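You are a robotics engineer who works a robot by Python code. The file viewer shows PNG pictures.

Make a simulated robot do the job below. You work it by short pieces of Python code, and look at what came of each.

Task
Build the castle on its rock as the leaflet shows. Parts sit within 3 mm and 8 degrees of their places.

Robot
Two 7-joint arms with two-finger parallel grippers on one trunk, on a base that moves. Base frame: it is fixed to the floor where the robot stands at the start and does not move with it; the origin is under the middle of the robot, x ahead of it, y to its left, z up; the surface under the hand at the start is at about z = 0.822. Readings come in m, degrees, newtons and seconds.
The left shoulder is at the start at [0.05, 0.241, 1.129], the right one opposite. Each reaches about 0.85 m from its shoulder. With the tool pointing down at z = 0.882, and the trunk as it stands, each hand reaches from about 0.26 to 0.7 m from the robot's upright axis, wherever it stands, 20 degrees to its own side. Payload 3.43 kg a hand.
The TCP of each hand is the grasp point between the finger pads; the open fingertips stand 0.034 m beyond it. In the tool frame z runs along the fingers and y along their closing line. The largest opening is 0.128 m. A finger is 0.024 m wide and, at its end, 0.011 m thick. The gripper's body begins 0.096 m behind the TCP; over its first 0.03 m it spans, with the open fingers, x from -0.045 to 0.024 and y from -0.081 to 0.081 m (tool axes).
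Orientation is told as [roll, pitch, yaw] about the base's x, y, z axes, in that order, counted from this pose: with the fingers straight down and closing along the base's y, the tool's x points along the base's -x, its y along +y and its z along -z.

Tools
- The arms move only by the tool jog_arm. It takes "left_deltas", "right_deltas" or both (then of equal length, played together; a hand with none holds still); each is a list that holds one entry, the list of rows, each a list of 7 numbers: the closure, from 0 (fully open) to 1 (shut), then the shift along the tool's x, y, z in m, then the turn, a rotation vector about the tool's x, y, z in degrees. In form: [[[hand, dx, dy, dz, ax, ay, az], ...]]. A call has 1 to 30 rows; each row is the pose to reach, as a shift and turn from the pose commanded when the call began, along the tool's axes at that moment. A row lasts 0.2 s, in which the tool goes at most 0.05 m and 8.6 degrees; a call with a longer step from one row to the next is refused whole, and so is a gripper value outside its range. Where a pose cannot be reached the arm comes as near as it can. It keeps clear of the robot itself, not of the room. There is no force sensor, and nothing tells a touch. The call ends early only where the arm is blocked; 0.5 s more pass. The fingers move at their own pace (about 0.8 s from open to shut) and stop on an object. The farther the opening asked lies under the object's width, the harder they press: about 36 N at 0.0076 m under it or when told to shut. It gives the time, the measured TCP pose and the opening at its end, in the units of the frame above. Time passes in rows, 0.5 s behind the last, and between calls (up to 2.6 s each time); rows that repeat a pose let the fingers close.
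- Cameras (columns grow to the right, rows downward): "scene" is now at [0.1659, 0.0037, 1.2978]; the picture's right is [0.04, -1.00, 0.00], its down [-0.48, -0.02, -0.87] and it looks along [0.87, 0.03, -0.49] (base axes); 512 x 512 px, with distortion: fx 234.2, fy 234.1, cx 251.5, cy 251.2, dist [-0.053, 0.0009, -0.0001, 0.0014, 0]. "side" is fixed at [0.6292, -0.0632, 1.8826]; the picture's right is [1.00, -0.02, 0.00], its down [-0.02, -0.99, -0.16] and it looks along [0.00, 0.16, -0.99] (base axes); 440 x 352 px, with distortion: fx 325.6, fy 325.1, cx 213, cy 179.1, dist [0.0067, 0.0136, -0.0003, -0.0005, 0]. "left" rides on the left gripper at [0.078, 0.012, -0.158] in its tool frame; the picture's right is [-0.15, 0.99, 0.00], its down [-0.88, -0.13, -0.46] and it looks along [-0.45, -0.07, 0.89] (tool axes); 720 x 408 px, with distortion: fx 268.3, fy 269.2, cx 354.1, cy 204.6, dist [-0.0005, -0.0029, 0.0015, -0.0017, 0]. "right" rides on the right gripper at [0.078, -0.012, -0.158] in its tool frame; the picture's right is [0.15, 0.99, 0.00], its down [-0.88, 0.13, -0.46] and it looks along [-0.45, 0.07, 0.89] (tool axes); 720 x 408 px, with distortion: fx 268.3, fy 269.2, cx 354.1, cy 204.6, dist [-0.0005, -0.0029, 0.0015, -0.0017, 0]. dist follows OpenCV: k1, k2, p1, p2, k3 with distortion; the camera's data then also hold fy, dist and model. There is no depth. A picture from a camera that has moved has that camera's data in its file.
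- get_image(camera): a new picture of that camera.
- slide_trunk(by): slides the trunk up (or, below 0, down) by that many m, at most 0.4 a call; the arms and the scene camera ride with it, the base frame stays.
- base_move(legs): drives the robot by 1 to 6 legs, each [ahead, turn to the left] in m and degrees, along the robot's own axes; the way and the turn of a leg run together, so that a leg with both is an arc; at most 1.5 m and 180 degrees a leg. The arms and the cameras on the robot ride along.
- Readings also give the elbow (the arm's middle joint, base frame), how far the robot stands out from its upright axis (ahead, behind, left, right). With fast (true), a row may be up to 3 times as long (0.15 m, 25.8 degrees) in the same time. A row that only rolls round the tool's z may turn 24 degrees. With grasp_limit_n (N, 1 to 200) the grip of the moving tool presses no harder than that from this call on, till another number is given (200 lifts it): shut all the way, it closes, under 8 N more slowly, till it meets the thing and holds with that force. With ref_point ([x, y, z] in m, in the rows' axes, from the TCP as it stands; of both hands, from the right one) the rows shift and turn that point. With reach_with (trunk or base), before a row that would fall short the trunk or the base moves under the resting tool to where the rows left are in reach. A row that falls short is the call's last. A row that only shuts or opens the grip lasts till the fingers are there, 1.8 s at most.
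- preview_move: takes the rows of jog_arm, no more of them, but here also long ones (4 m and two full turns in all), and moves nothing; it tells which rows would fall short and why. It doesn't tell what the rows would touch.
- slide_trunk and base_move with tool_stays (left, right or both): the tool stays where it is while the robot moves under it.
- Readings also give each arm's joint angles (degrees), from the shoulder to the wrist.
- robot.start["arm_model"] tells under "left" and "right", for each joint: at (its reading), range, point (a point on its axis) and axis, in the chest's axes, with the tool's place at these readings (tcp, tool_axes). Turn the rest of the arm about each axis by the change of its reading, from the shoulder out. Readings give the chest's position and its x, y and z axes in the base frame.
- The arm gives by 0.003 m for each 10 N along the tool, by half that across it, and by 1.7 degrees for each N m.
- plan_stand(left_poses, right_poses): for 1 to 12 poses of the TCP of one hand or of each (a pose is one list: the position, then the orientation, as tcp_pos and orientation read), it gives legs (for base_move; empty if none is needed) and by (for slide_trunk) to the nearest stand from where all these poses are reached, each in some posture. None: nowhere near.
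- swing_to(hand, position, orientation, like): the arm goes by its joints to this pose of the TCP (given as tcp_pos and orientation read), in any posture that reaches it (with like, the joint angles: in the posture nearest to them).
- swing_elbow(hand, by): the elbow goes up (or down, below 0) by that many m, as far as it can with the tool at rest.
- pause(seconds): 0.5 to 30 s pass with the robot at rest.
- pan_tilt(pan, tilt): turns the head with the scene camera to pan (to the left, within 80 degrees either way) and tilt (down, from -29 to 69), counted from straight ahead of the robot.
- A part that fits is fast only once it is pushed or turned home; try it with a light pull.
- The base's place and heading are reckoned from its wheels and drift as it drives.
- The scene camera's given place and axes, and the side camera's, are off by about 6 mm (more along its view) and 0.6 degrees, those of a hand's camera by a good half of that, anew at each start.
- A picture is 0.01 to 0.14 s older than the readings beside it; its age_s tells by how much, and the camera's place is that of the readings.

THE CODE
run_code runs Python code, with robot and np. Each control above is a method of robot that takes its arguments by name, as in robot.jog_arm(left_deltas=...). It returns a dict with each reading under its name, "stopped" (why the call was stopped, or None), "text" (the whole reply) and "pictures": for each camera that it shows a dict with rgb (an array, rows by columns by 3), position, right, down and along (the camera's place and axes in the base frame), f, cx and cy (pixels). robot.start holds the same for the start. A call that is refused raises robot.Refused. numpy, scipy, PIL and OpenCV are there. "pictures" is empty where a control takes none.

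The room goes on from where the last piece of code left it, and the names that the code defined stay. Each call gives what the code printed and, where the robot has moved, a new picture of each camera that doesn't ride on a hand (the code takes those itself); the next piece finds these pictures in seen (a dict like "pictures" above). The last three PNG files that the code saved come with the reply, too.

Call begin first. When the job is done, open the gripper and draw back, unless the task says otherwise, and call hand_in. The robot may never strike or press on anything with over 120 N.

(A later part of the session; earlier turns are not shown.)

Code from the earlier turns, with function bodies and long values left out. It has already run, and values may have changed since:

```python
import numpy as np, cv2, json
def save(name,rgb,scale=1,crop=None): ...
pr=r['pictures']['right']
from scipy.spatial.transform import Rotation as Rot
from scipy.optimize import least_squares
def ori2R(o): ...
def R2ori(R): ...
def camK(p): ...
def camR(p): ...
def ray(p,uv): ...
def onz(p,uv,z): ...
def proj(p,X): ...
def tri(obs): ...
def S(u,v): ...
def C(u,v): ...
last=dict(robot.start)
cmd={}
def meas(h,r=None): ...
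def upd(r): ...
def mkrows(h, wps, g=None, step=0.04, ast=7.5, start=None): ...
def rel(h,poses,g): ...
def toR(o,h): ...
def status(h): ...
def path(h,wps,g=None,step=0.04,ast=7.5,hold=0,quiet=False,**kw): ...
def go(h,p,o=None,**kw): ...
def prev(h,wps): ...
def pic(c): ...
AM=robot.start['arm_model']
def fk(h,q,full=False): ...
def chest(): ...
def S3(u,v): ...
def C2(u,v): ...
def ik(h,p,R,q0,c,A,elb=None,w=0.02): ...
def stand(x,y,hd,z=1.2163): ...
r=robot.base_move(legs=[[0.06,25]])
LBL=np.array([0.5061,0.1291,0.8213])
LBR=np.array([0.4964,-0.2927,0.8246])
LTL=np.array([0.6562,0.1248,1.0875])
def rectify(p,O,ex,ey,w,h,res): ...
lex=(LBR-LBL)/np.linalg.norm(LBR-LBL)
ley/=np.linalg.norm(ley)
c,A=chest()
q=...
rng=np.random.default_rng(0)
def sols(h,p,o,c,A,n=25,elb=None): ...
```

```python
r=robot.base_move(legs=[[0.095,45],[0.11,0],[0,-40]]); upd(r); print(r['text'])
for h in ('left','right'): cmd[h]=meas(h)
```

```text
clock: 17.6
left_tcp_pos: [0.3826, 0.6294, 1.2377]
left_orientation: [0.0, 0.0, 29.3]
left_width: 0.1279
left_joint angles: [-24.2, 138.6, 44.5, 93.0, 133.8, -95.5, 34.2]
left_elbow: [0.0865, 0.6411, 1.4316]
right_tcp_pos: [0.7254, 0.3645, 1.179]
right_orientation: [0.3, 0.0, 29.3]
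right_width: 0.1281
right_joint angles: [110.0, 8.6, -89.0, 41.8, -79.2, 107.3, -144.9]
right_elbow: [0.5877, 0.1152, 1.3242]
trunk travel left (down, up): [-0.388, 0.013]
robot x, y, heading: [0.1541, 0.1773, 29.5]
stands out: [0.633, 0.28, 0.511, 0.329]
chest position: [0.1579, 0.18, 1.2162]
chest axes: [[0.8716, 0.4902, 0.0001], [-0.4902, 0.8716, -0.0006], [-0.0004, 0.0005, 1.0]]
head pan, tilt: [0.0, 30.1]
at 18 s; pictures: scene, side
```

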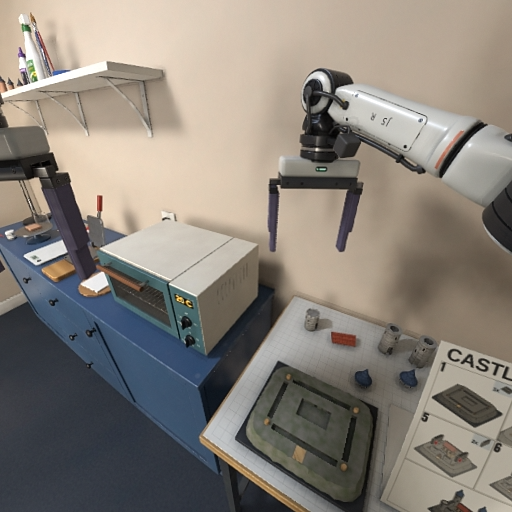

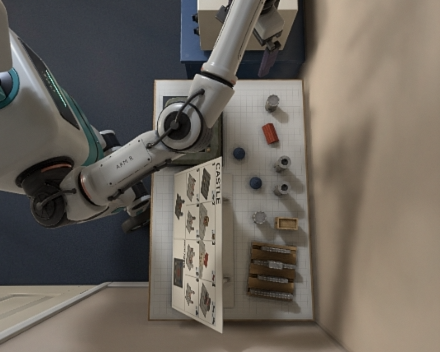

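```python
r=robot.base_move(legs=[[0.045,0]]); upd(r); print(r['text'])
for h in ('left','right'): cmd[h]=meas(h)
c,A=chest()
prev('right',[((0.60,0.29,1.08),(0,0,0))])
go('right',(0.60,0.29,1.08),(0,0,0))
p=pic('right'); save('r.png',p['rgb'],2)
```

```text
clock: 19.0
left_tcp_pos: [0.4215, 0.6494, 1.2371]
left_orientation: [0.0, -0.1, 29.3]
left_width: 0.1279
left_joint angles: [-24.2, 138.6, 44.5, 93.0, 133.8, -95.4, 34.2]
left_elbow: [0.1196, 0.6631, 1.4295]
right_tcp_pos: [0.7648, 0.3841, 1.1799]
right_orientation: [0.3, 0.0, 29.3]
right_width: 0.1281
right_joint angles: [110.0, 8.6, -89.0, 41.8, -79.2, 107.3, -144.9]
right_elbow: [0.6219, 0.1329, 1.3231]
trunk travel left (down, up): [-0.388, 0.013]
robot x, y, heading: [0.1944, 0.2039, 29.6]
stands out: [0.632, 0.28, 0.511, 0.329]
chest position: [0.1952, 0.2015, 1.2162]
chest axes: [[0.8715, 0.4903, 0.0006], [-0.4903, 0.8715, 0.0], [-0.0005, -0.0003, 1.0]]
head pan, tilt: [0.0, 30.1]
every row is in reach
right t=20.7 pos [0.5981 0.2896 1.0804] ori [-0.1 -0.4  0.2] w 0.1281 err mm [-1.9 -0.4  0.4] deg [-0.1 -0.4  0.2] q [106.1, 35.5, -89.7, 111.1, -74.6, 94.5, -74.6] elb [0.6611, -0.0008, 1.2894]
at 21 s; pictures: scene, side, r.png
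```

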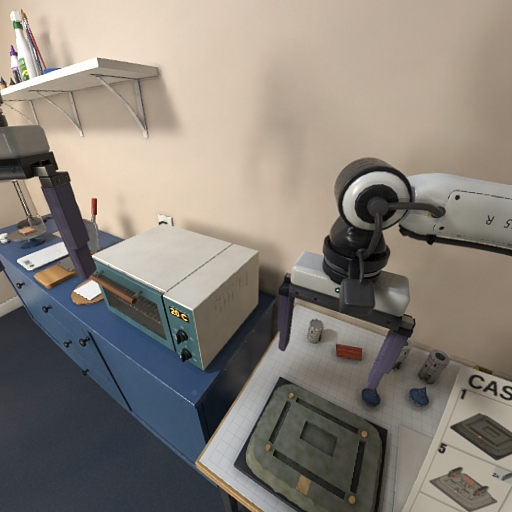

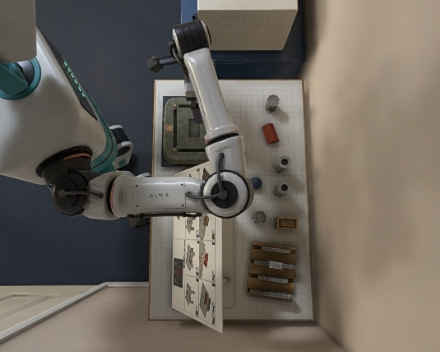

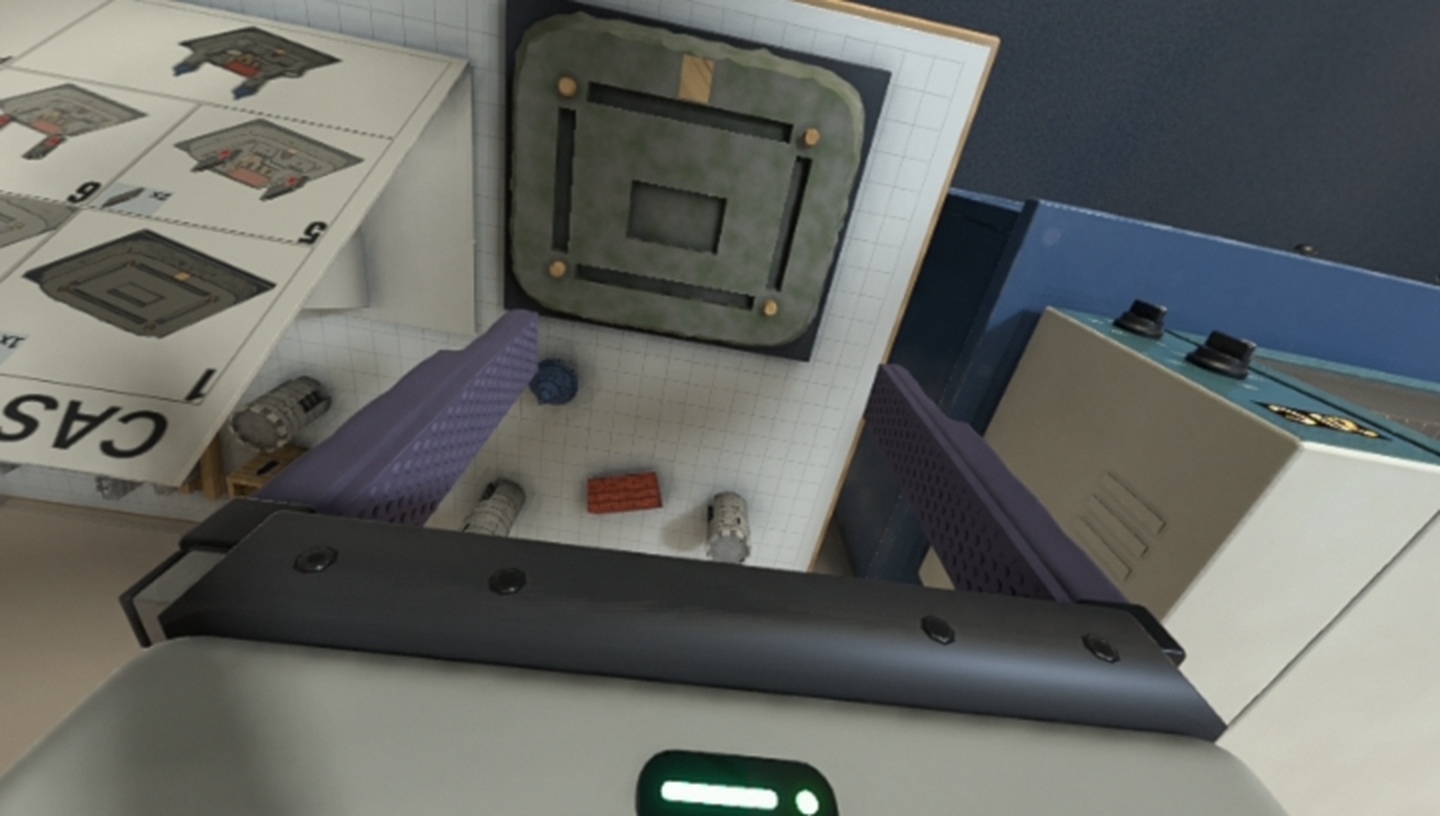

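```python
r=robot.swing_elbow(hand='right',by=0.15); upd(r); status('right')
# obstacle points of the leaflet
def leafpts():
    a=np.linspace(0,1,43)[:,None,None]; b=np.linspace(0,1,31)[None,:,None]
    return (LBL+a*(LBR-LBL)+b*(LTL-LBL)).reshape(-1,3)
LP=leafpts()
def segd(P,a,b):
    t=np.clip((P-a)@(b-a)/((b-a)@(b-a)),0,1); return np.linalg.norm(P-(a+t[:,None]*(b-a)),axis=1).min()
def boxd(Pl,lo,hi):
    return np.linalg.norm(np.maximum(0,np.maximum(np.array(lo)-Pl,Pl-np.array(hi))),axis=1).min()
def clear(pts,p,R,w=0.128):
    Pl=(LP-p)@R
    d=dict(upper=segd(LP,pts[1],pts[3])-0.06,fore=segd(LP,pts[3],pts[5])-0.055,
      body=boxd(Pl,(-0.047,-0.083,-0.16),(0.03,0.083,-0.096)),wrist=boxd(Pl,(-0.045,-0.045,-0.29),(0.045,0.045,-0.16)),
      cam=boxd(Pl,(0.03,-0.04,-0.215),(0.115,0.04,-0.14)),fing=boxd(Pl,(-0.013,-w/2-0.02,-0.096),(0.013,w/2+0.02,0.034)),
      wall=min(pts[3][1]-0.065,pts[5][1]-0.06,p[1]-0.085)+0.372, back=0.975-max(p[0]+0.05,(p+R@np.array([0.11,0,-0.17]))[0]+0.02,(p+R@np.array([0,0.083,-0.1]))[0],(p+R@np.array([0,-0.083,-0.1]))[0]))
    return d
def sim(h,wps,w=0.128,verbose=True):
    c,A=chest(); q=np.array(last[h+'_joint angles'],float); worst={}; em=0
    for p,R in mkrows(h,[(np.array(p,float),toR(o,h)) for p,o in wps],step=0.03,ast=12):
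        q,e,pts=ik(h,p,R,q,c,A); em=max(em,e)
        for k,v in clear(pts,p,R,w).items(): worst[k]=min(worst.get(k,9),v)
    if verbose: print('sim q',np.round(q),'err',round(em,4),'elb',pts[3],{k:round(float(v),3) for k,v in worst.items()})
    return min(worst.values()),em
def now_clear(h='right'):
    c,A=chest(); _,_,pts=fk(h,last[h+'_joint angles'],True); p,R=meas(h)
    print({k:round(float(v),3) for k,v in clear(c+pts@A.T,p,R,last[h+'_width']).items()})
views=[]
def view(h='right',tag=''):
    r=robot.get_image(camera=h); p=r['pictures'][h]
    p['tcp']=meas(h); p['cmd']=cmd[h]; p['tag']=tag; p['hand']=h; p['q']=last[h+'_joint angles']; p['w']=last[h+'_width']
    views.append(p); p['id']=len(views)-1; return p
now_clear()
sim('right',[((0.62,0.29,0.96),(0,0,0))])
go('right',(0.62,0.29,1.0),(0,0,0),hold=2); now_clear()
p=view(tag='rock'); 
tp,tR=p['tcp']; print(tR.T@(p['position']-tp), camR(p)@tR)
save('r.png',p['rgb'],2)
```

```text
right t=22.2 pos [0.5981 0.2901 1.0806] ori [-0.2 -0.2  0.2] w 0.1281 err mm [-1.9  0.1  0.6] deg [-0.2 -0.2  0.2] q [141.1, 23.4, -131.9, 110.9, -48.5, 64.6, -91.0] elb [0.5817, 0.014, 1.4364]
{'upper': 0.239, 'fore': 0.227, 'body': 0.122, 'wrist': 0.196, 'cam': 0.203, 'fing': 0.083, 'wall': 0.322, 'back': 0.327}
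sim q [ 128.   19. -141.  111.  -60.   49.  -87.] err 0.0 elb [0.6138 0.0567 1.3856] {'upper': 0.21, 'fore': 0.137, 'body': 0.082, 'wrist': 0.125, 'cam': 0.14, 'fing': 0.08, 'wall': 0.328, 'back': 0.305}
right t=23.3 pos [0.6198 0.2893 1.0006] ori [-0.2 -0.2  0.2] w 0.1281 err mm [-0.2 -0.7  0.6] deg [-0.2 -0.2  0.2] q [123.9, 28.3, -126.9, 110.8, -66.7, 64.0, -83.7] elb [0.6328, 0.0178, 1.3649]
{'upper': 0.192, 'fore': 0.153, 'body': 0.083, 'wrist': 0.141, 'cam': 0.151, 'fing': 0.079, 'wall': 0.325, 'back': 0.305}
[ 0.0772 -0.0107 -0.1602] [[ 0.147   0.9891  0.0014]
 [-0.8804  0.1315 -0.4557]
 [-0.4509  0.0658  0.8901]]
at 23 s; pictures: scene, side, r.png
```

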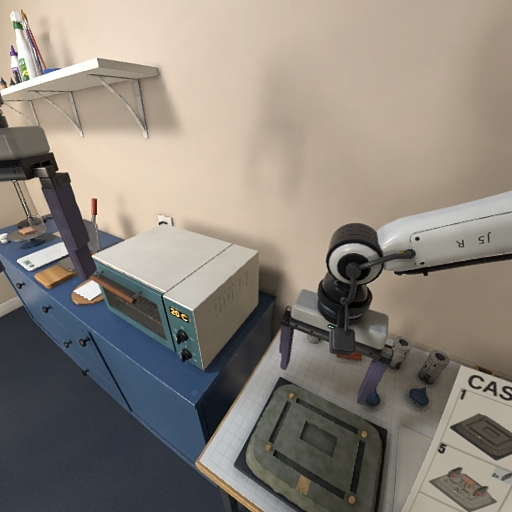

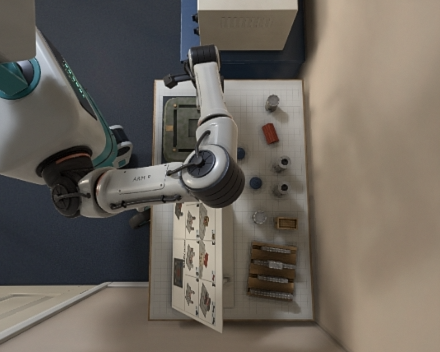

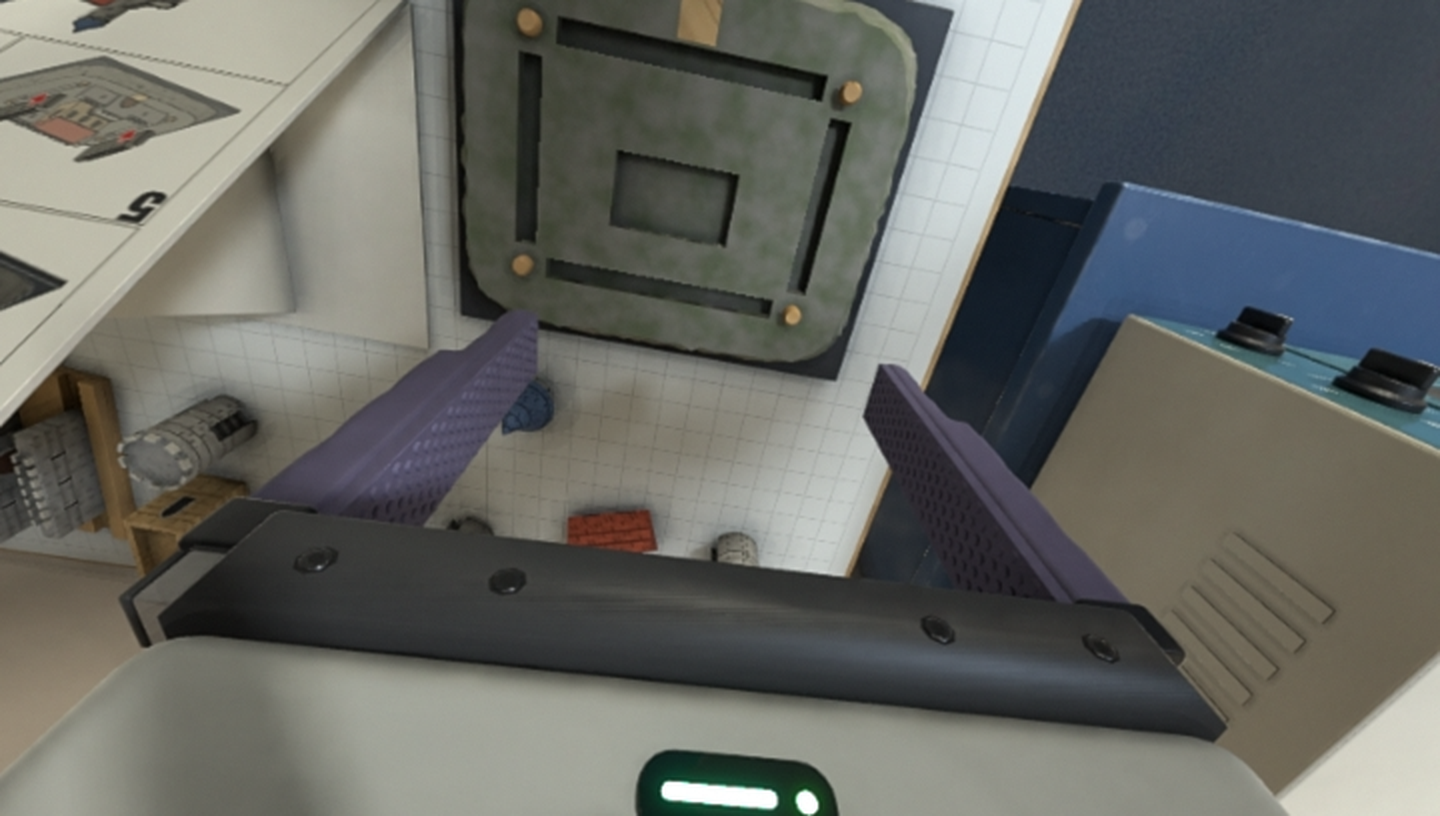

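```python
plan=[((0.585,0.29,0.97),(0,0,0)),((0.60,0.32,0.96),(0,0,40)),((0.57,0.32,0.97),(0,0,70)),((0.60,0.27,0.97),(0,0,-45)),((0.57,0.26,0.96),(0,0,-90)),((0.55,0.27,0.97),(0,0,-135)),((0.55,0.29,0.97),(0,0,-180))]
for p_,o in plan:
    m,e=sim('right',[(p_,o)])
    if m<0.025 or e>0.001: print('skip'); continue
    if not go('right',p_,o,hold=2): break
    p=view(tag='rock'); tp,tR=p['tcp']; print('  cam in tool',tR.T@(p['position']-tp), 'in cmd',cmd['right'][1].T@(p['position']-cmd['right'][0]))
def montage(ps_,name,cols=2,scale=1):
    ims=[p['rgb'] if isinstance(p,dict) else p for p in ps_]
    while len(ims)%cols: ims.append(np.zeros_like(ims[0]))
    save(name,np.vstack([np.hstack(ims[i:i+cols]) for i in range(0,len(ims),cols)]),scale)
montage(views,'m.png')
```

```text
sim q [ 122.   25. -128.  116.  -71.   58.  -75.] err 0.0 elb [0.6338 0.0352 1.358 ] {'upper': 0.189, 'fore': 0.14, 'body': 0.082, 'wrist': 0.13, 'cam': 0.155, 'fing': 0.079, 'wall': 0.332, 'back': 0.322}
right t=24.1 pos [0.5835 0.2896 0.9701] ori [-0.2 -0.2  0.2] w 0.1281 err mm [-1.5 -0.4  0.1] deg [-0.2 -0.2  0.2] q [122.0, 25.3, -128.1, 116.5, -71.4, 58.8, -74.8] elb [0.6332, 0.0363, 1.3598]
  cam in tool [ 0.0763 -0.0119 -0.16  ] in cmd [ 0.0783 -0.012  -0.1599]
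sim q [ 115.   24. -123.  109.  -74.   63. -116.] err 0.0 elb [0.6461 0.0535 1.3274] {'upper': 0.166, 'fore': 0.132, 'body': 0.095, 'wrist': 0.143, 'cam': 0.141, 'fing': 0.086, 'wall': 0.346, 'back': 0.322}
right t=25.8 pos [0.5999 0.3204 0.9599] ori [-0.3  0.2 40.1] w 0.1281 err mm [-0.1  0.4 -0.1] deg [-0.4 -0.   0.1] q [114.7, 23.1, -122.9, 108.2, -73.3, 63.1, -116.5] elb [0.6467, 0.0571, 1.3294]
  cam in tool [ 0.0776 -0.0115 -0.1601] in cmd [ 0.0769 -0.0104 -0.1603]
sim q [ 113.   24. -117.  113.  -77.   67. -139.] err 0.0 elb [0.6492 0.0528 1.3188] {'upper': 0.159, 'fore': 0.134, 'body': 0.119, 'wrist': 0.149, 'cam': 0.114, 'fing': 0.131, 'wall': 0.36, 'back': 0.321}
right t=27.1 pos [0.5696 0.3206 0.9692] ori [ 0.  -0.1 70.1] w 0.1281 err mm [-0.4  0.6 -0.8] deg [ 0.1 -0.   0.1] q [114.3, 23.2, -119.1, 113.0, -75.4, 64.7, -139.9] elb [0.6467, 0.0571, 1.3294]
  cam in tool [ 0.0785 -0.0124 -0.1589] in cmd [ 0.0783 -0.0119 -0.158 ]
sim q [ 126.   27. -134.  118.  -69.   55.  -34.] err 0.0 elb [0.6276 0.021  1.3723] {'upper': 0.17, 'fore': 0.131, 'body': 0.068, 'wrist': 0.108, 'cam': 0.128, 'fing': 0.07, 'wall': 0.328, 'back': 0.316}
right t=30.8 pos [0.6004 0.2711 0.9705] ori [ -0.2   0.  -44.9] w 0.1281 err mm [0.4 1.1 0.5] deg [-0.1  0.1  0.1] q [120.8, 30.7, -127.9, 117.1, -73.5, 60.9, -32.5] elb [0.6426, 0.0069, 1.3488]
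  cam in tool [ 0.076  -0.0117 -0.1586] in cmd [ 0.0765 -0.0102 -0.1591]
sim q [ 125.   27. -133.  124.  -74.   54.   19.] err 0.0 elb [0.6303 0.0206 1.3676] {'upper': 0.184, 'fore': 0.125, 'body': 0.088, 'wrist': 0.104, 'cam': 0.171, 'fing': 0.089, 'wall': 0.317, 'back': 0.313}
right t=32.5 pos [0.5689 0.2601 0.9607] ori [  0.   -0.1 -90.1] w 0.1281 err mm [-1.1  0.1  0.7] deg [-0.1  0.  -0.1] q [120.7, 30.7, -127.9, 123.6, -77.2, 59.2, 20.0] elb [0.6413, 0.0095, 1.3474]
  cam in tool [ 0.0768 -0.0088 -0.1593] in cmd [ 0.0772 -0.0098 -0.1599]
sim q [ 125.   26. -129.  125.  -73.   56.   67.] err 0.0 elb [0.6267 0.0305 1.3707] {'upper': 0.184, 'fore': 0.128, 'body': 0.067, 'wrist': 0.107, 'cam': 0.151, 'fing': 0.075, 'wall': 0.321, 'back': 0.327}
right t=34.2 pos [0.549  0.2701 0.9708] ori [   0.    0. -135.] w 0.1281 err mm [-1.   0.1  0.8] deg [0. 0. 0.] q [124.0, 26.3, -128.1, 124.6, -73.8, 56.9, 67.5] elb [0.6303, 0.0266, 1.3645]
  cam in tool [ 0.0793 -0.0087 -0.1582] in cmd [ 0.0786 -0.0095 -0.159 ]
sim q [ 127.   20. -131.  121.  -68.   52.  110.] err 0.0 elb [0.6161 0.0566 1.3835] {'upper': 0.198, 'fore': 0.148, 'body': 0.089, 'wrist': 0.141, 'cam': 0.127, 'fing': 0.07, 'wall': 0.342, 'back': 0.295}
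right t=35.9 pos [0.5514 0.2885 0.9699] ori [  0.   -0.1 179.9] w 0.1281 err mm [ 1.4 -1.5 -0.1] deg [ 0.   0.1 -0.1] q [126.2, 20.5, -130.5, 121.0, -68.9, 53.1, 110.4] elb [0.6203, 0.054, 1.3806]
  cam in tool [ 0.078  -0.0119 -0.1597] in cmd [ 0.0797 -0.0103 -0.1595]
at 36 s; pictures: scene, side, m.png
```

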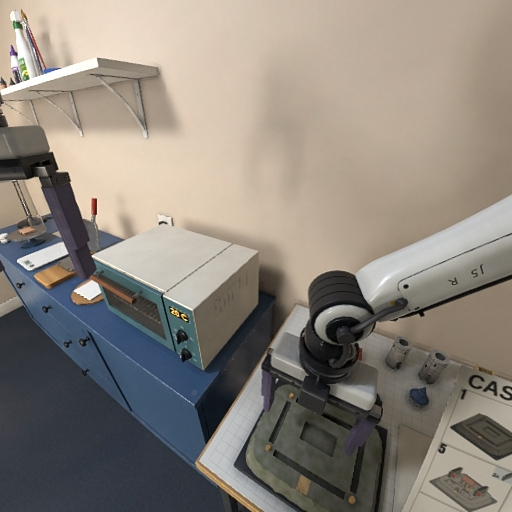

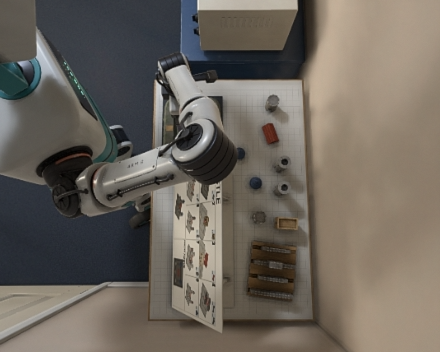

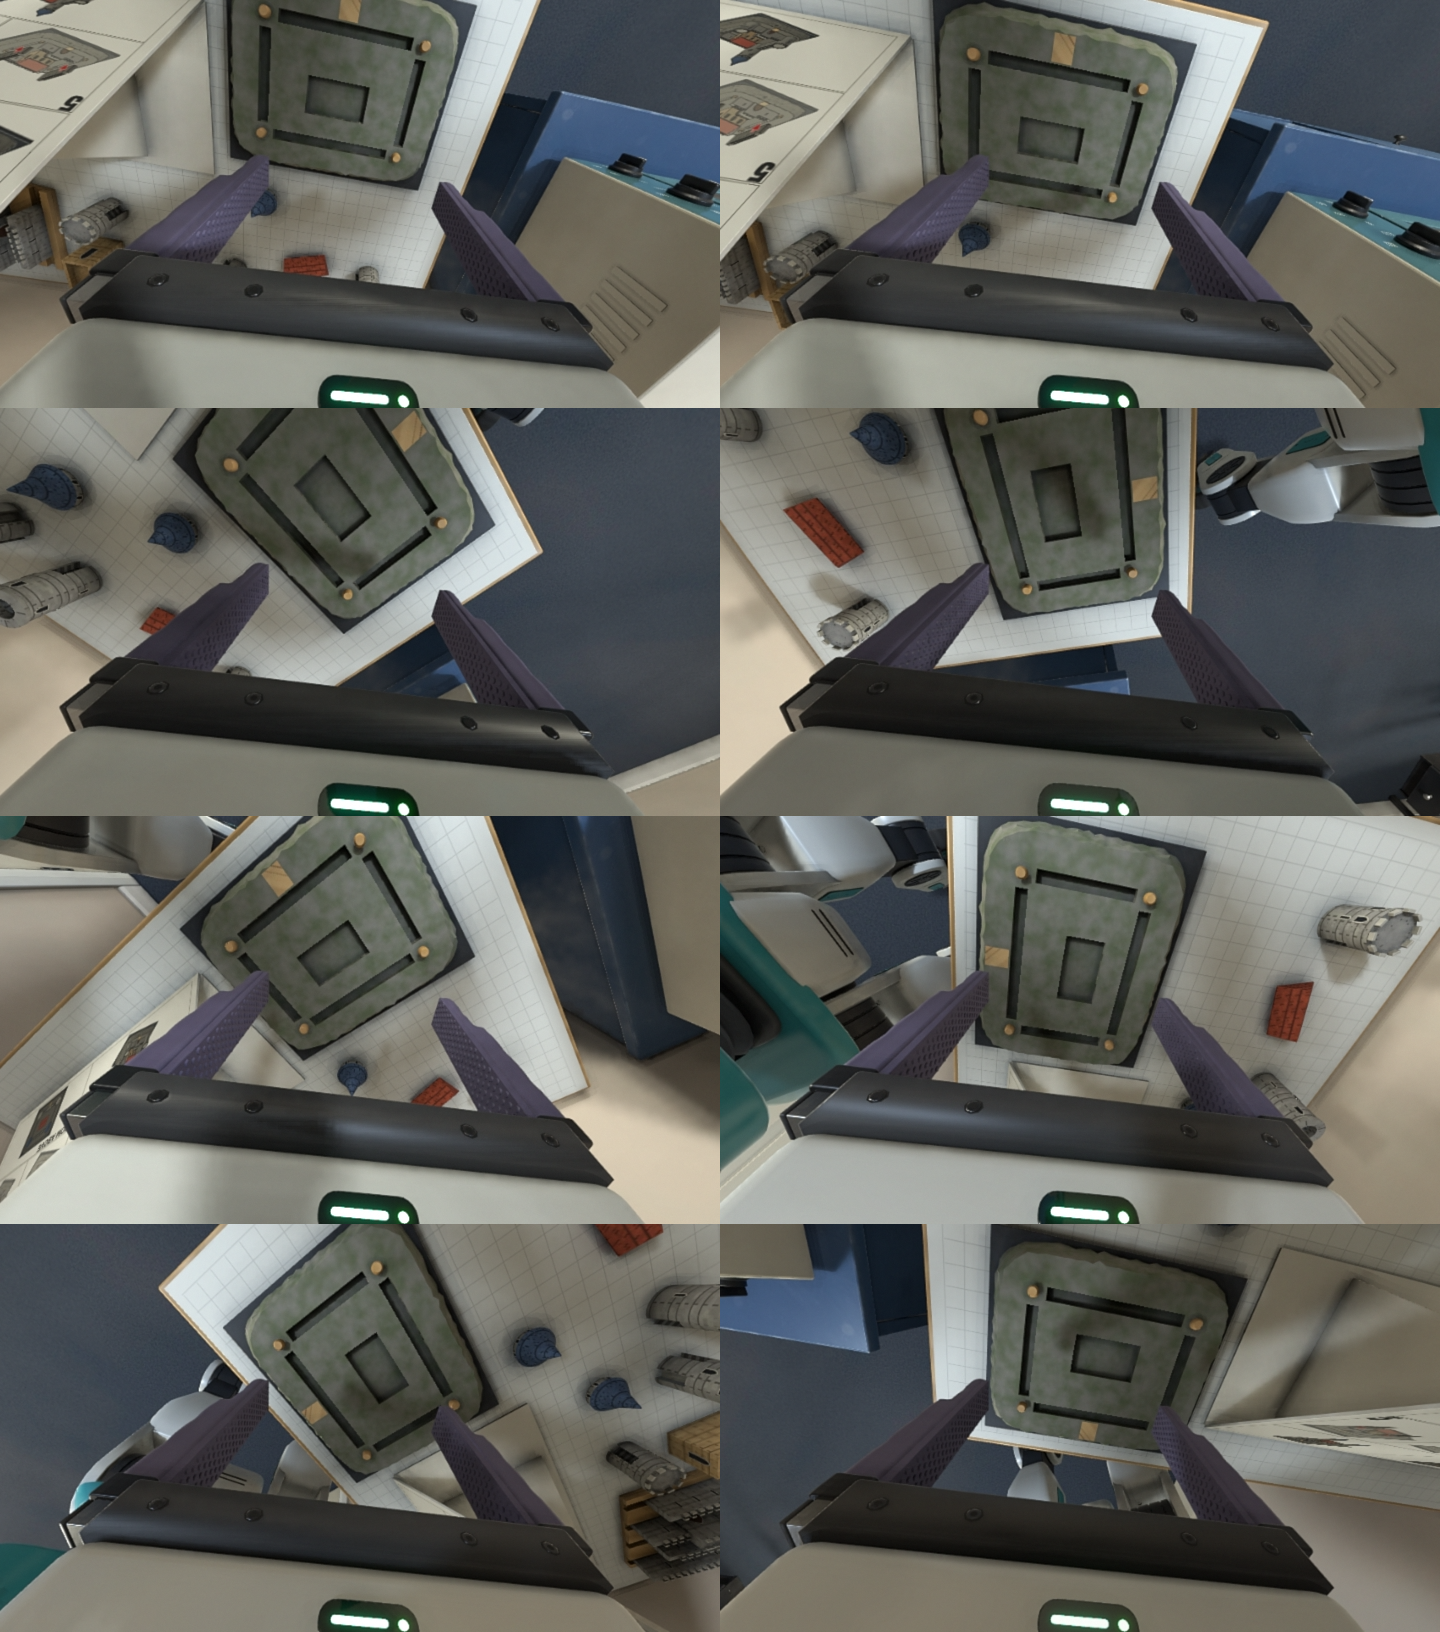

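```python
plan=[((0.57,0.27,0.97),(0,0,-90),0),((0.57,0.25,0.96),(0,-22,-90),1),((0.57,0.29,0.96),(0,22,-90),1),((0.58,0.29,0.98),(20,0,-90),1),((0.60,0.29,0.97),(0,22,0),1),((0.55,0.29,0.96),(0,-15,0),1)]
n0=len(views)
for p_,o,t in plan:
    m,e=sim('right',[(p_,o)])
    if m<0.025 or e>0.001: print('skip'); continue
    if not go('right',p_,o,hold=2): break
    p=view(tag='rock')
montage(views[n0:],'m.png')
save('r.png',views[5]['rgb'],4,(230,0,510,270))
```

```text
sim q [ 120.   30. -125.  122.  -76.   62.   20.] err 0.0 elb [0.6411 0.0118 1.3427] {'upper': 0.177, 'fore': 0.13, 'body': 0.075, 'wrist': 0.116, 'cam': 0.142, 'fing': 0.075, 'wall': 0.319, 'back': 0.295}
right t=38.8 pos [0.5704 0.2686 0.9697] ori [  0.   -0.2 -89.9] w 0.1281 err mm [ 0.4 -1.4 -0.3] deg [-0.2 -0.   0.1] q [118.8, 30.8, -123.5, 121.9, -76.7, 63.1, 19.7] elb [0.6397, 0.0097, 1.3395]
sim q [ 115.   17. -125.  109.  -66.   79.   17.] err 0.0 elb [0.6366 0.0887 1.3326] {'upper': 0.173, 'fore': 0.138, 'body': 0.107, 'wrist': 0.135, 'cam': 0.196, 'fing': 0.098, 'wall': 0.357, 'back': 0.322}
right t=40.0 pos [0.5685 0.2495 0.9589] ori [ -0.1 -22.1 -89.9] w 0.1281 err mm [-1.5 -0.5 -1.1] deg [-0.1  0.1  0.1] q [115.4, 16.2, -125.6, 108.7, -65.3, 78.7, 16.2] elb [0.6314, 0.0941, 1.3352]
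sim q [ 115.   45. -126.  132.  -99.   45.   26.] err 0.0 elb [ 0.6458 -0.0614  1.3032] {'upper': 0.147, 'fore': 0.083, 'body': 0.062, 'wrist': 0.073, 'cam': 0.143, 'fing': 0.113, 'wall': 0.246, 'back': 0.322}
right t=41.7 pos [0.5692 0.2909 0.9599] ori [  0.1  22.1 -89.7] w 0.1281 err mm [-0.8  0.9 -0.1] deg [ 0.1 -0.1  0.3] q [113.4, 45.8, -124.6, 132.2, -99.8, 46.3, 26.3] elb [0.647, -0.0619, 1.2984]
sim q [ 121.   19. -122.  127.  -94.   70.   43.] err 0.0 elb [0.6282 0.0692 1.36  ] {'upper': 0.162, 'fore': 0.112, 'body': 0.085, 'wrist': 0.102, 'cam': 0.171, 'fing': 0.127, 'wall': 0.285, 'back': 0.331}
right t=43.2 pos [0.5793 0.2894 0.98  ] ori [ 20.   -0.1 -89.8] w 0.1281 err mm [-0.7 -0.6  0. ] deg [-0.1 -0.   0.2] q [120.5, 19.5, -121.8, 127.0, -94.0, 70.1, 42.5] elb [0.6295, 0.0672, 1.3597]
sim q [ 101.   36. -110.   98.  -60.   77.  -96.] err 0.0 elb [ 0.6662 -0.0012  1.2606] {'upper': 0.109, 'fore': 0.085, 'body': 0.059, 'wrist': 0.092, 'cam': 0.131, 'fing': 0.075, 'wall': 0.28, 'back': 0.324}
right t=46.3 pos [0.5995 0.2913 0.971 ] ori [ 0.1 22.4 -0.1] w 0.1281 err mm [-0.5  1.3  1. ] deg [ 0.1  0.4 -0.1] q [101.7, 35.5, -110.4, 97.8, -59.3, 76.9, -96.5] elb [0.6671, -0.0005, 1.2601]
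sim q [ 113.   21. -117.  128.  -95.   73.  -46.] err 0.0 elb [0.6447 0.0705 1.3222] {'upper': 0.125, 'fore': 0.096, 'body': 0.082, 'wrist': 0.123, 'cam': 0.143, 'fing': 0.079, 'wall': 0.308, 'back': 0.337}
right t=48.1 pos [0.5486 0.29   0.9598] ori [ -0.2 -15.    0.1] w 0.1281 err mm [-1.4  0.  -0.2] deg [-0.2 -0.   0. ] q [115.3, 19.0, -119.7, 127.6, -94.1, 69.8, -45.4] elb [0.638, 0.0761, 1.3382]
at 48 s; pictures: scene, side, m.png, r.png
```

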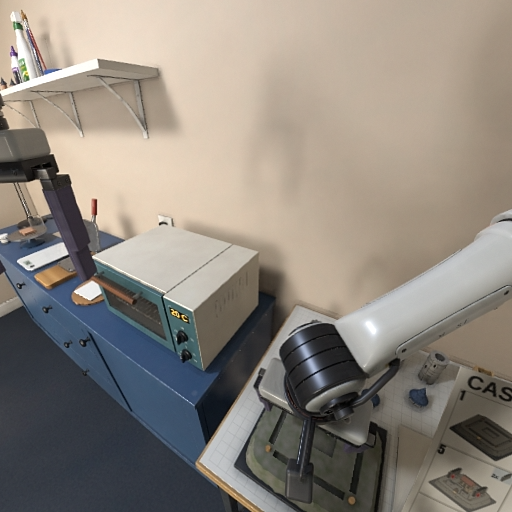

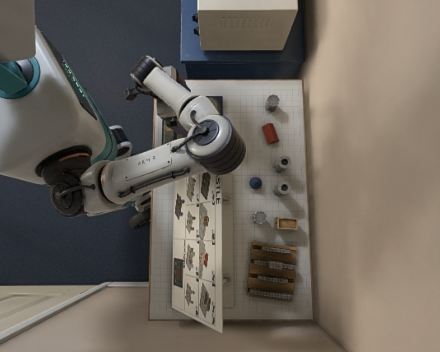

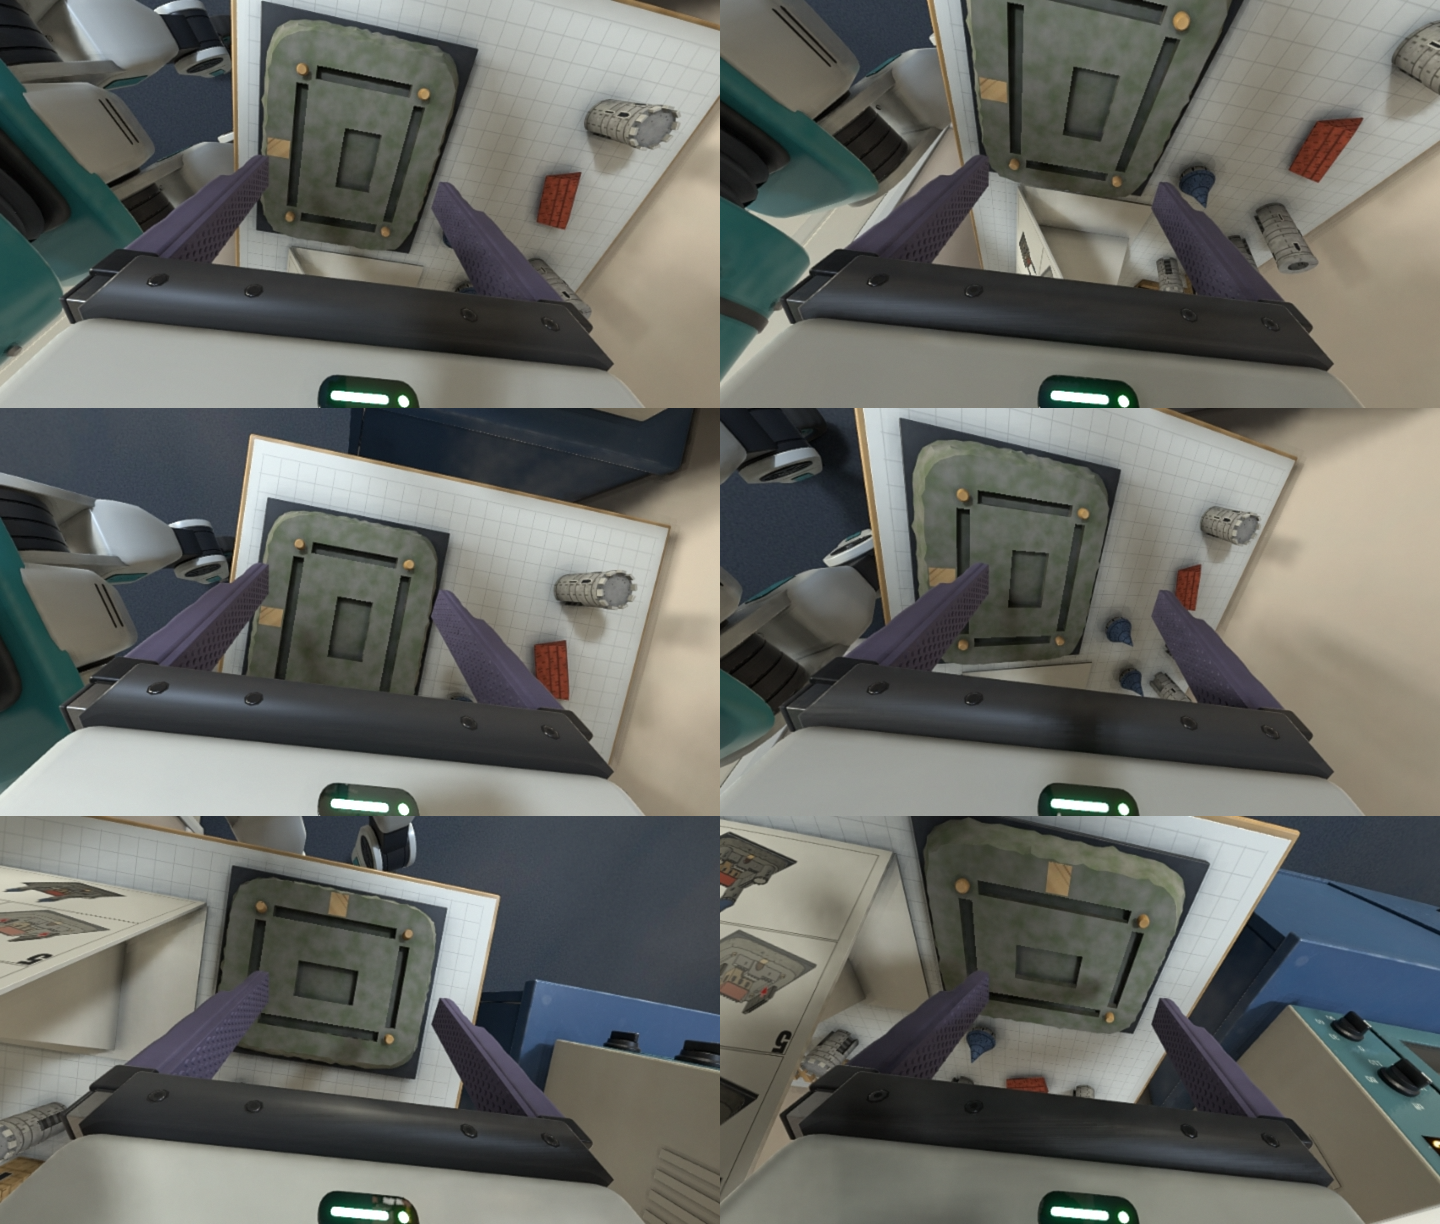

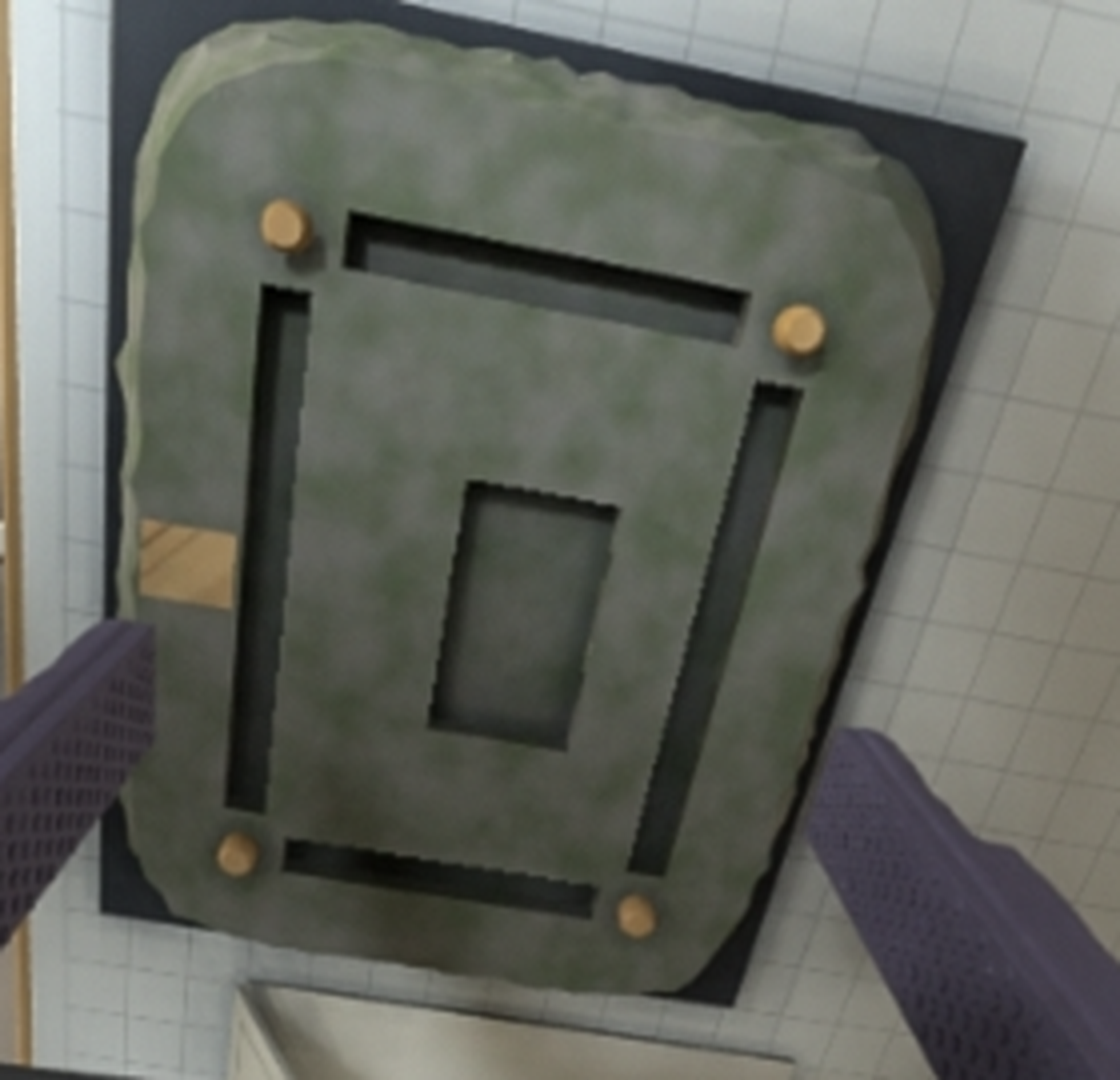

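```python
def blobs(p):
    im=p['rgb'].astype(float); m=((im[...,0]-im[...,2])>40)&(im[...,0]>100)&(im[...,1]>0.62*im[...,0])
    n,lab,st,ce=cv2.connectedComponentsWithStats(m.astype(np.uint8)); return [ce[i] for i in range(1,n) if 30<st[i,4]<400 and max(st[i,2],st[i,3])<28]
v=views[5]
pg=[onz(v,(230+u/4,w/4),0.865) for u,w in [(286,226),(798,330),(237,855),(636,917)]]
for X in pg:
    obs=[]
    for p in views:
        uv=proj(p,X)[0]; b=blobs(p)
        if not b: continue
        d=np.linalg.norm(np.array(b)-uv,axis=1)
        if d.min()<18: obs.append((p,b[d.argmin()]))
    Y,res=tri(obs); print(Y,len(obs),np.round(res*1000,1))
def ortho(p,x0,x1,y0,y1,z,res=0.0003):
    # picture: up = +x, left = +y
    return rectify(p,np.array([x1,y1,z]),np.array([0,-1.,0]),np.array([-1.,0,0]),y1-y0,x1-x0,res)
montage([ortho(views[i],0.47,0.68,0.16,0.40,0.85,0.0005) for i in (0,1,3,4,5,7)],'m.png',cols=3)
```

```text
[0.5143 0.3395 0.8705] 13 [1.6 0.8 1.2 0.5 0.9 1.3 0.3 0.8 0.8 1.9 1.5 1.3 1.3]
[0.6236 0.3361 0.8688] 14 [1.6 0.8 1.5 0.6 0.7 1.5 0.6 0.4 0.9 1.  2.3 1.8 1.3 0.9]
[0.5095 0.1904 0.8695] 10 [1.3 0.8 1.  1.4 0.5 1.2 1.3 1.8 1.  0.3]
[0.6181 0.1878 0.8709] 10 [1.1 0.9 0.4 0.7 1.6 0.6 0.8 1.2 1.1 2. ]
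at 48 s; pictures: m.png
```

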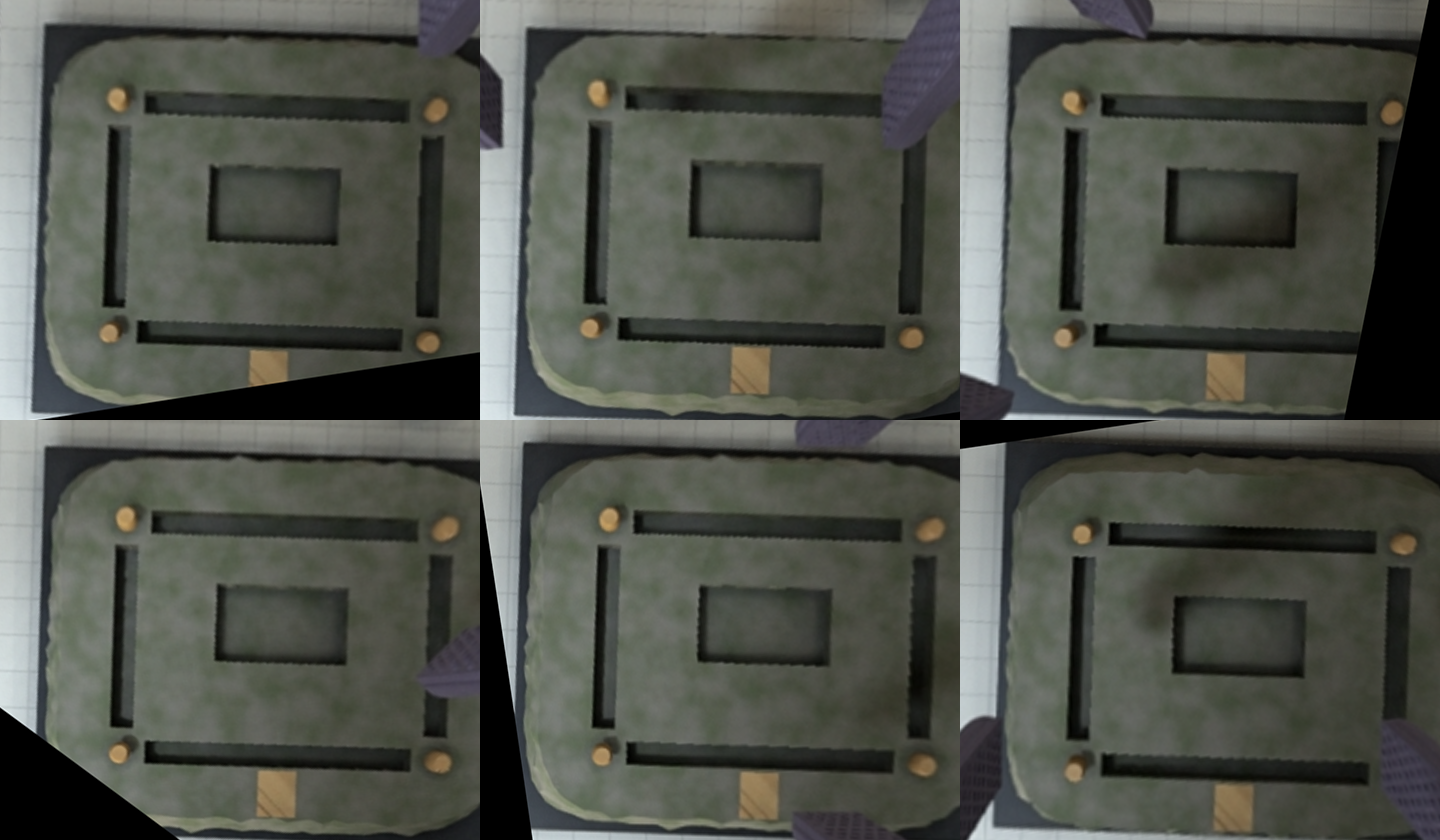

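```python
from scipy.ndimage import map_coordinates, gaussian_filter, gaussian_filter1d
def pj(p,Cp,Rc,X):
    Xc=(np.atleast_2d(X)-Cp)@Rc.T
    x=Xc[:,0]/Xc[:,2];y=Xc[:,1]/Xc[:,2];k1,k2,p1,p2,k3=p['dist'];r2=x*x+y*y;f=1+k1*r2+k2*r2*r2
    return np.stack([p['f']*(x*f+2*p1*x*y+p2*(r2+2*x*x))+p['cx'],p['fy']*(y*f+p1*(r2+2*y*y)+2*p2*x*y)+p['cy']],1)
# robot mask in right camera (open fingers)
mk=np.zeros((408,720),np.uint8)
cv2.fillPoly(mk,[np.array([(0,408),(0,380),(55,295),(85,268),(125,243),(210,170),(250,150),(274,152),(274,185),(225,255),(470,285),(428,207),(436,178),(456,180),(492,208),(570,298),(600,325),(620,365),(660,408)])],1)
MASKR=mk.copy()
def gray(p):
    if 'g' not in p: p['g']=gaussian_filter(p['rgb'].astype(float).mean(2),0.6)
    return p['g']
def Rz(a): return Rot.from_euler('z',a,degrees=True).as_matrix()
# nominal mount from the given camera data
Ms=[(camR(p)@p['tcp'][1]) for p in views]; MR0=Rot.from_matrix(Ms).mean().as_matrix()
Mt0=np.mean([p['tcp'][1].T@(p['position']-p['tcp'][0]) for p in views],0); print(Mt0,MR0)
def rock_edges(g):
    cx,cy,z,yaw,ux,vy,hw,l1,l2,pu,pv,ph1,ph2=g
    rects=[(-ux,0,hw,l1),(ux,0,hw,l1),(0,vy,l2,hw),(0,-vy,l2,hw),(pu,pv,ph1,ph2)]
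    P=[];N=[];T=[]
    for k,(u,v,a,b) in enumerate(rects):
        na=[2,2,9,9,4][k]; nb=[13,13,2,2,7][k]
        for s in(-1,1):
            for t in (np.linspace(-1,1,nb)*(b-0.0035)): P.append((u+s*a,v+t,0));N.append((s,0,0));T.append((0,1,0))
            for t in (np.linspace(-1,1,na)*(a-0.0035)): P.append((u+t,v+s*b,0));N.append((0,s,0));T.append((1,0,0))
    R=Rz(yaw); return np.array(P)@R.T+np.array([cx,cy,z]),np.array(N,float)@R.T,np.array(T,float)@R.T
def find_edges(p,Cp,Rc,P,N,T,rad=4,mask=None,mode='step',sign=1,thr=2.0,G=None):
    G=gray(p) if G is None else G
    uv=pj(p,Cp,Rc,P); t=pj(p,Cp,Rc,P+T*1e-3)-uv; t/=np.linalg.norm(t,axis=1)[:,None]
    n=np.stack([-t[:,1],t[:,0]],1); s=np.sign(((pj(p,Cp,Rc,P+N*1e-3)-uv)*n).sum(1)); n*=s[:,None]
    ds=np.arange(-rad-1,rad+1.01,0.25); out=[]
    H,W=G.shape; dep=((P-Cp)@Rc.T)[:,2]
    for i in range(len(P)):
        u,v=uv[i]
        if dep[i]<0.02 or not(rad+3<u<W-rad-3 and rad+3<v<H-rad-3): continue
        if mask is not None and mask[int(v),int(u)]: continue
        pts=uv[i]+ds[:,None,None]*n[i]+np.arange(-3,3.1,1)[None,:,None]*t[i]
        pf=map_coordinates(G,[pts[...,1],pts[...,0]],order=1).mean(1)
        if mode=='step':
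            gr=gaussian_filter1d(pf,1.5,order=1)*4*(sign if sign else 1)
            if not sign: gr=np.abs(gr)
        else: gr=gaussian_filter1d(pf,2.5,order=2)*16
        j=gr[4:-4].argmax()+4
        if j in(4,len(ds)-5) or gr[j]<thr: continue
        d=ds[j]+0.25*0.5*(gr[j-1]-gr[j+1])/(gr[j-1]-2*gr[j]+gr[j+1]-1e-9)
        out.append((i,*(uv[i]+d*n[i]),*n[i]))
    return np.array(out).reshape(-1,5)
def basepose(p):
    # tool pose estimate: mean of reading, command and camera data
    Rc=camR(p); R1=Rc.T@MR0; p1=p['position']-R1@Mt0
    return (p['tcp'][0]+p['cmd'][0]+p1)/3,Rot.from_matrix([p['tcp'][1],p['cmd'][1],R1]).mean().as_matrix()
def campose(tp,tR,m,d=np.zeros(6)):
    tp=tp+d[:3]*1e-3; tR=Rot.from_rotvec(d[3:],degrees=True).as_matrix()@tR
    return tp+tR@(Mt0+m[:3]*1e-3),Rot.from_rotvec(m[3:],degrees=True).as_matrix()@MR0@tR.T
V=views[:14]; BP=[basepose(p) for p in V]
g=np.array([0.5664,0.2635,0.862,-2,0.055,0.075,0.0055,0.063,0.043,0.006,0,0.0185,0.031]); m=np.zeros(6); D=np.zeros((len(V),6))
gs=np.array([1e-3]*3+[1]+[1e-3]*9)
for it,rad in enumerate((4,3,2,2)):
    P,N,T=rock_edges(g)
    obs=[find_edges(p,*campose(*BP[i],m,D[i]),P,N,T,rad=rad,mask=MASKR) for i,p in enumerate(V)]
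    def f(x):
        g_=x[:13]*gs;m_=x[13:19];D_=x[19:].reshape(-1,6);P=rock_edges(g_)[0];e=[]
        for i,p in enumerate(V):
            o=obs[i];uv=pj(p,*campose(*BP[i],m_,D_[i]),P[o[:,0].astype(int)]); e.append(((uv-o[:,1:3])*o[:,3:5]).sum(1)/0.4)
        return np.concatenate(e+[(D_/np.array([.7,.7,.7,.12,.12,.12])).ravel(),m_/np.array([3,3,3,.4,.4,.4])])
    s=least_squares(f,np.r_[g/gs,m,D.ravel()],loss='soft_l1',max_nfev=15); x=s.x
    g=x[:13]*gs;m=x[13:19];D=x[19:].reshape(-1,6); print(it,sum(map(len,obs)),np.median(np.abs(s.fun))*0.4,g,m)
print(D)
```

```text
[ 0.0774 -0.0112 -0.1592] [[ 0.1467  0.9892  0.0008]
 [-0.8803  0.1309 -0.456 ]
 [-0.4512  0.0662  0.89  ]]
0 1580 0.07735111450121035 [ 0.5666  0.2632  0.8612 -1.8075  0.0551  0.0751  0.0055  0.0637  0.0436  0.0079  0.      0.0184  0.0315] [ 0.6926  0.4342  1.1195 -0.1448  0.0772  0.1127]
1 1599 0.07640290213125837 [ 0.5666  0.2632  0.8612 -1.7923  0.055   0.075   0.0055  0.0637  0.0436  0.0079  0.      0.0184  0.0315] [ 0.6552  0.416   1.2362 -0.1478  0.0725  0.1231]
2 1608 0.07639656322368074 [ 0.5666  0.2632  0.8613 -1.7901  0.055   0.075   0.0055  0.0637  0.0436  0.0079  0.      0.0184  0.0315] [ 0.6558  0.4011  1.2414 -0.1475  0.0692  0.1245]
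3 1608 0.07655024396199255 [ 0.5666  0.2632  0.8613 -1.7901  0.055   0.075   0.0055  0.0637  0.0436  0.0079  0.      0.0184  0.0315] [ 0.6558  0.4008  1.2412 -0.1475  0.0692  0.1245]
[[-0.0516 -0.4418  0.6984 -0.0446 -0.0106  0.0592]
 [-0.0495 -0.2501 -0.0752 -0.0185 -0.0273  0.0698]
 [-0.154  -0.1603 -0.0302  0.0023  0.0337  0.0256]
 [-0.1742 -0.056   0.2823 -0.0017  0.0432 -0.0252]
 [ 0.0202  0.1483  0.0771  0.0207  0.0099 -0.0568]
 [-0.4986 -0.026  -0.3221  0.0109  0.0449 -0.0643]
 [ 0.2147 -0.0448 -0.0358  0.0003 -0.0365 -0.0739]
 [-0.5202  0.3353 -0.4381  0.0125 -0.0008 -0.0569]
 [ 0.2414  0.275   0.0996  0.0056  0.0131  0.0987]
 [ 0.3292 -0.0618  0.0899 -0.0892 -0.0043 -0.0084]
 [ 0.1131 -0.0188 -0.289   0.0116  0.0079  0.0449]
 [ 0.1517  0.1477  0.0767 -0.0253 -0.0376  0.0394]
 [ 0.0785 -0.0639 -0.2051 -0.0004 -0.0149 -0.0147]
 [ 0.1582  0.195   0.1773  0.008   0.0266 -0.0174]]
at 48 s; pictures: none, as the robot has not moved
```

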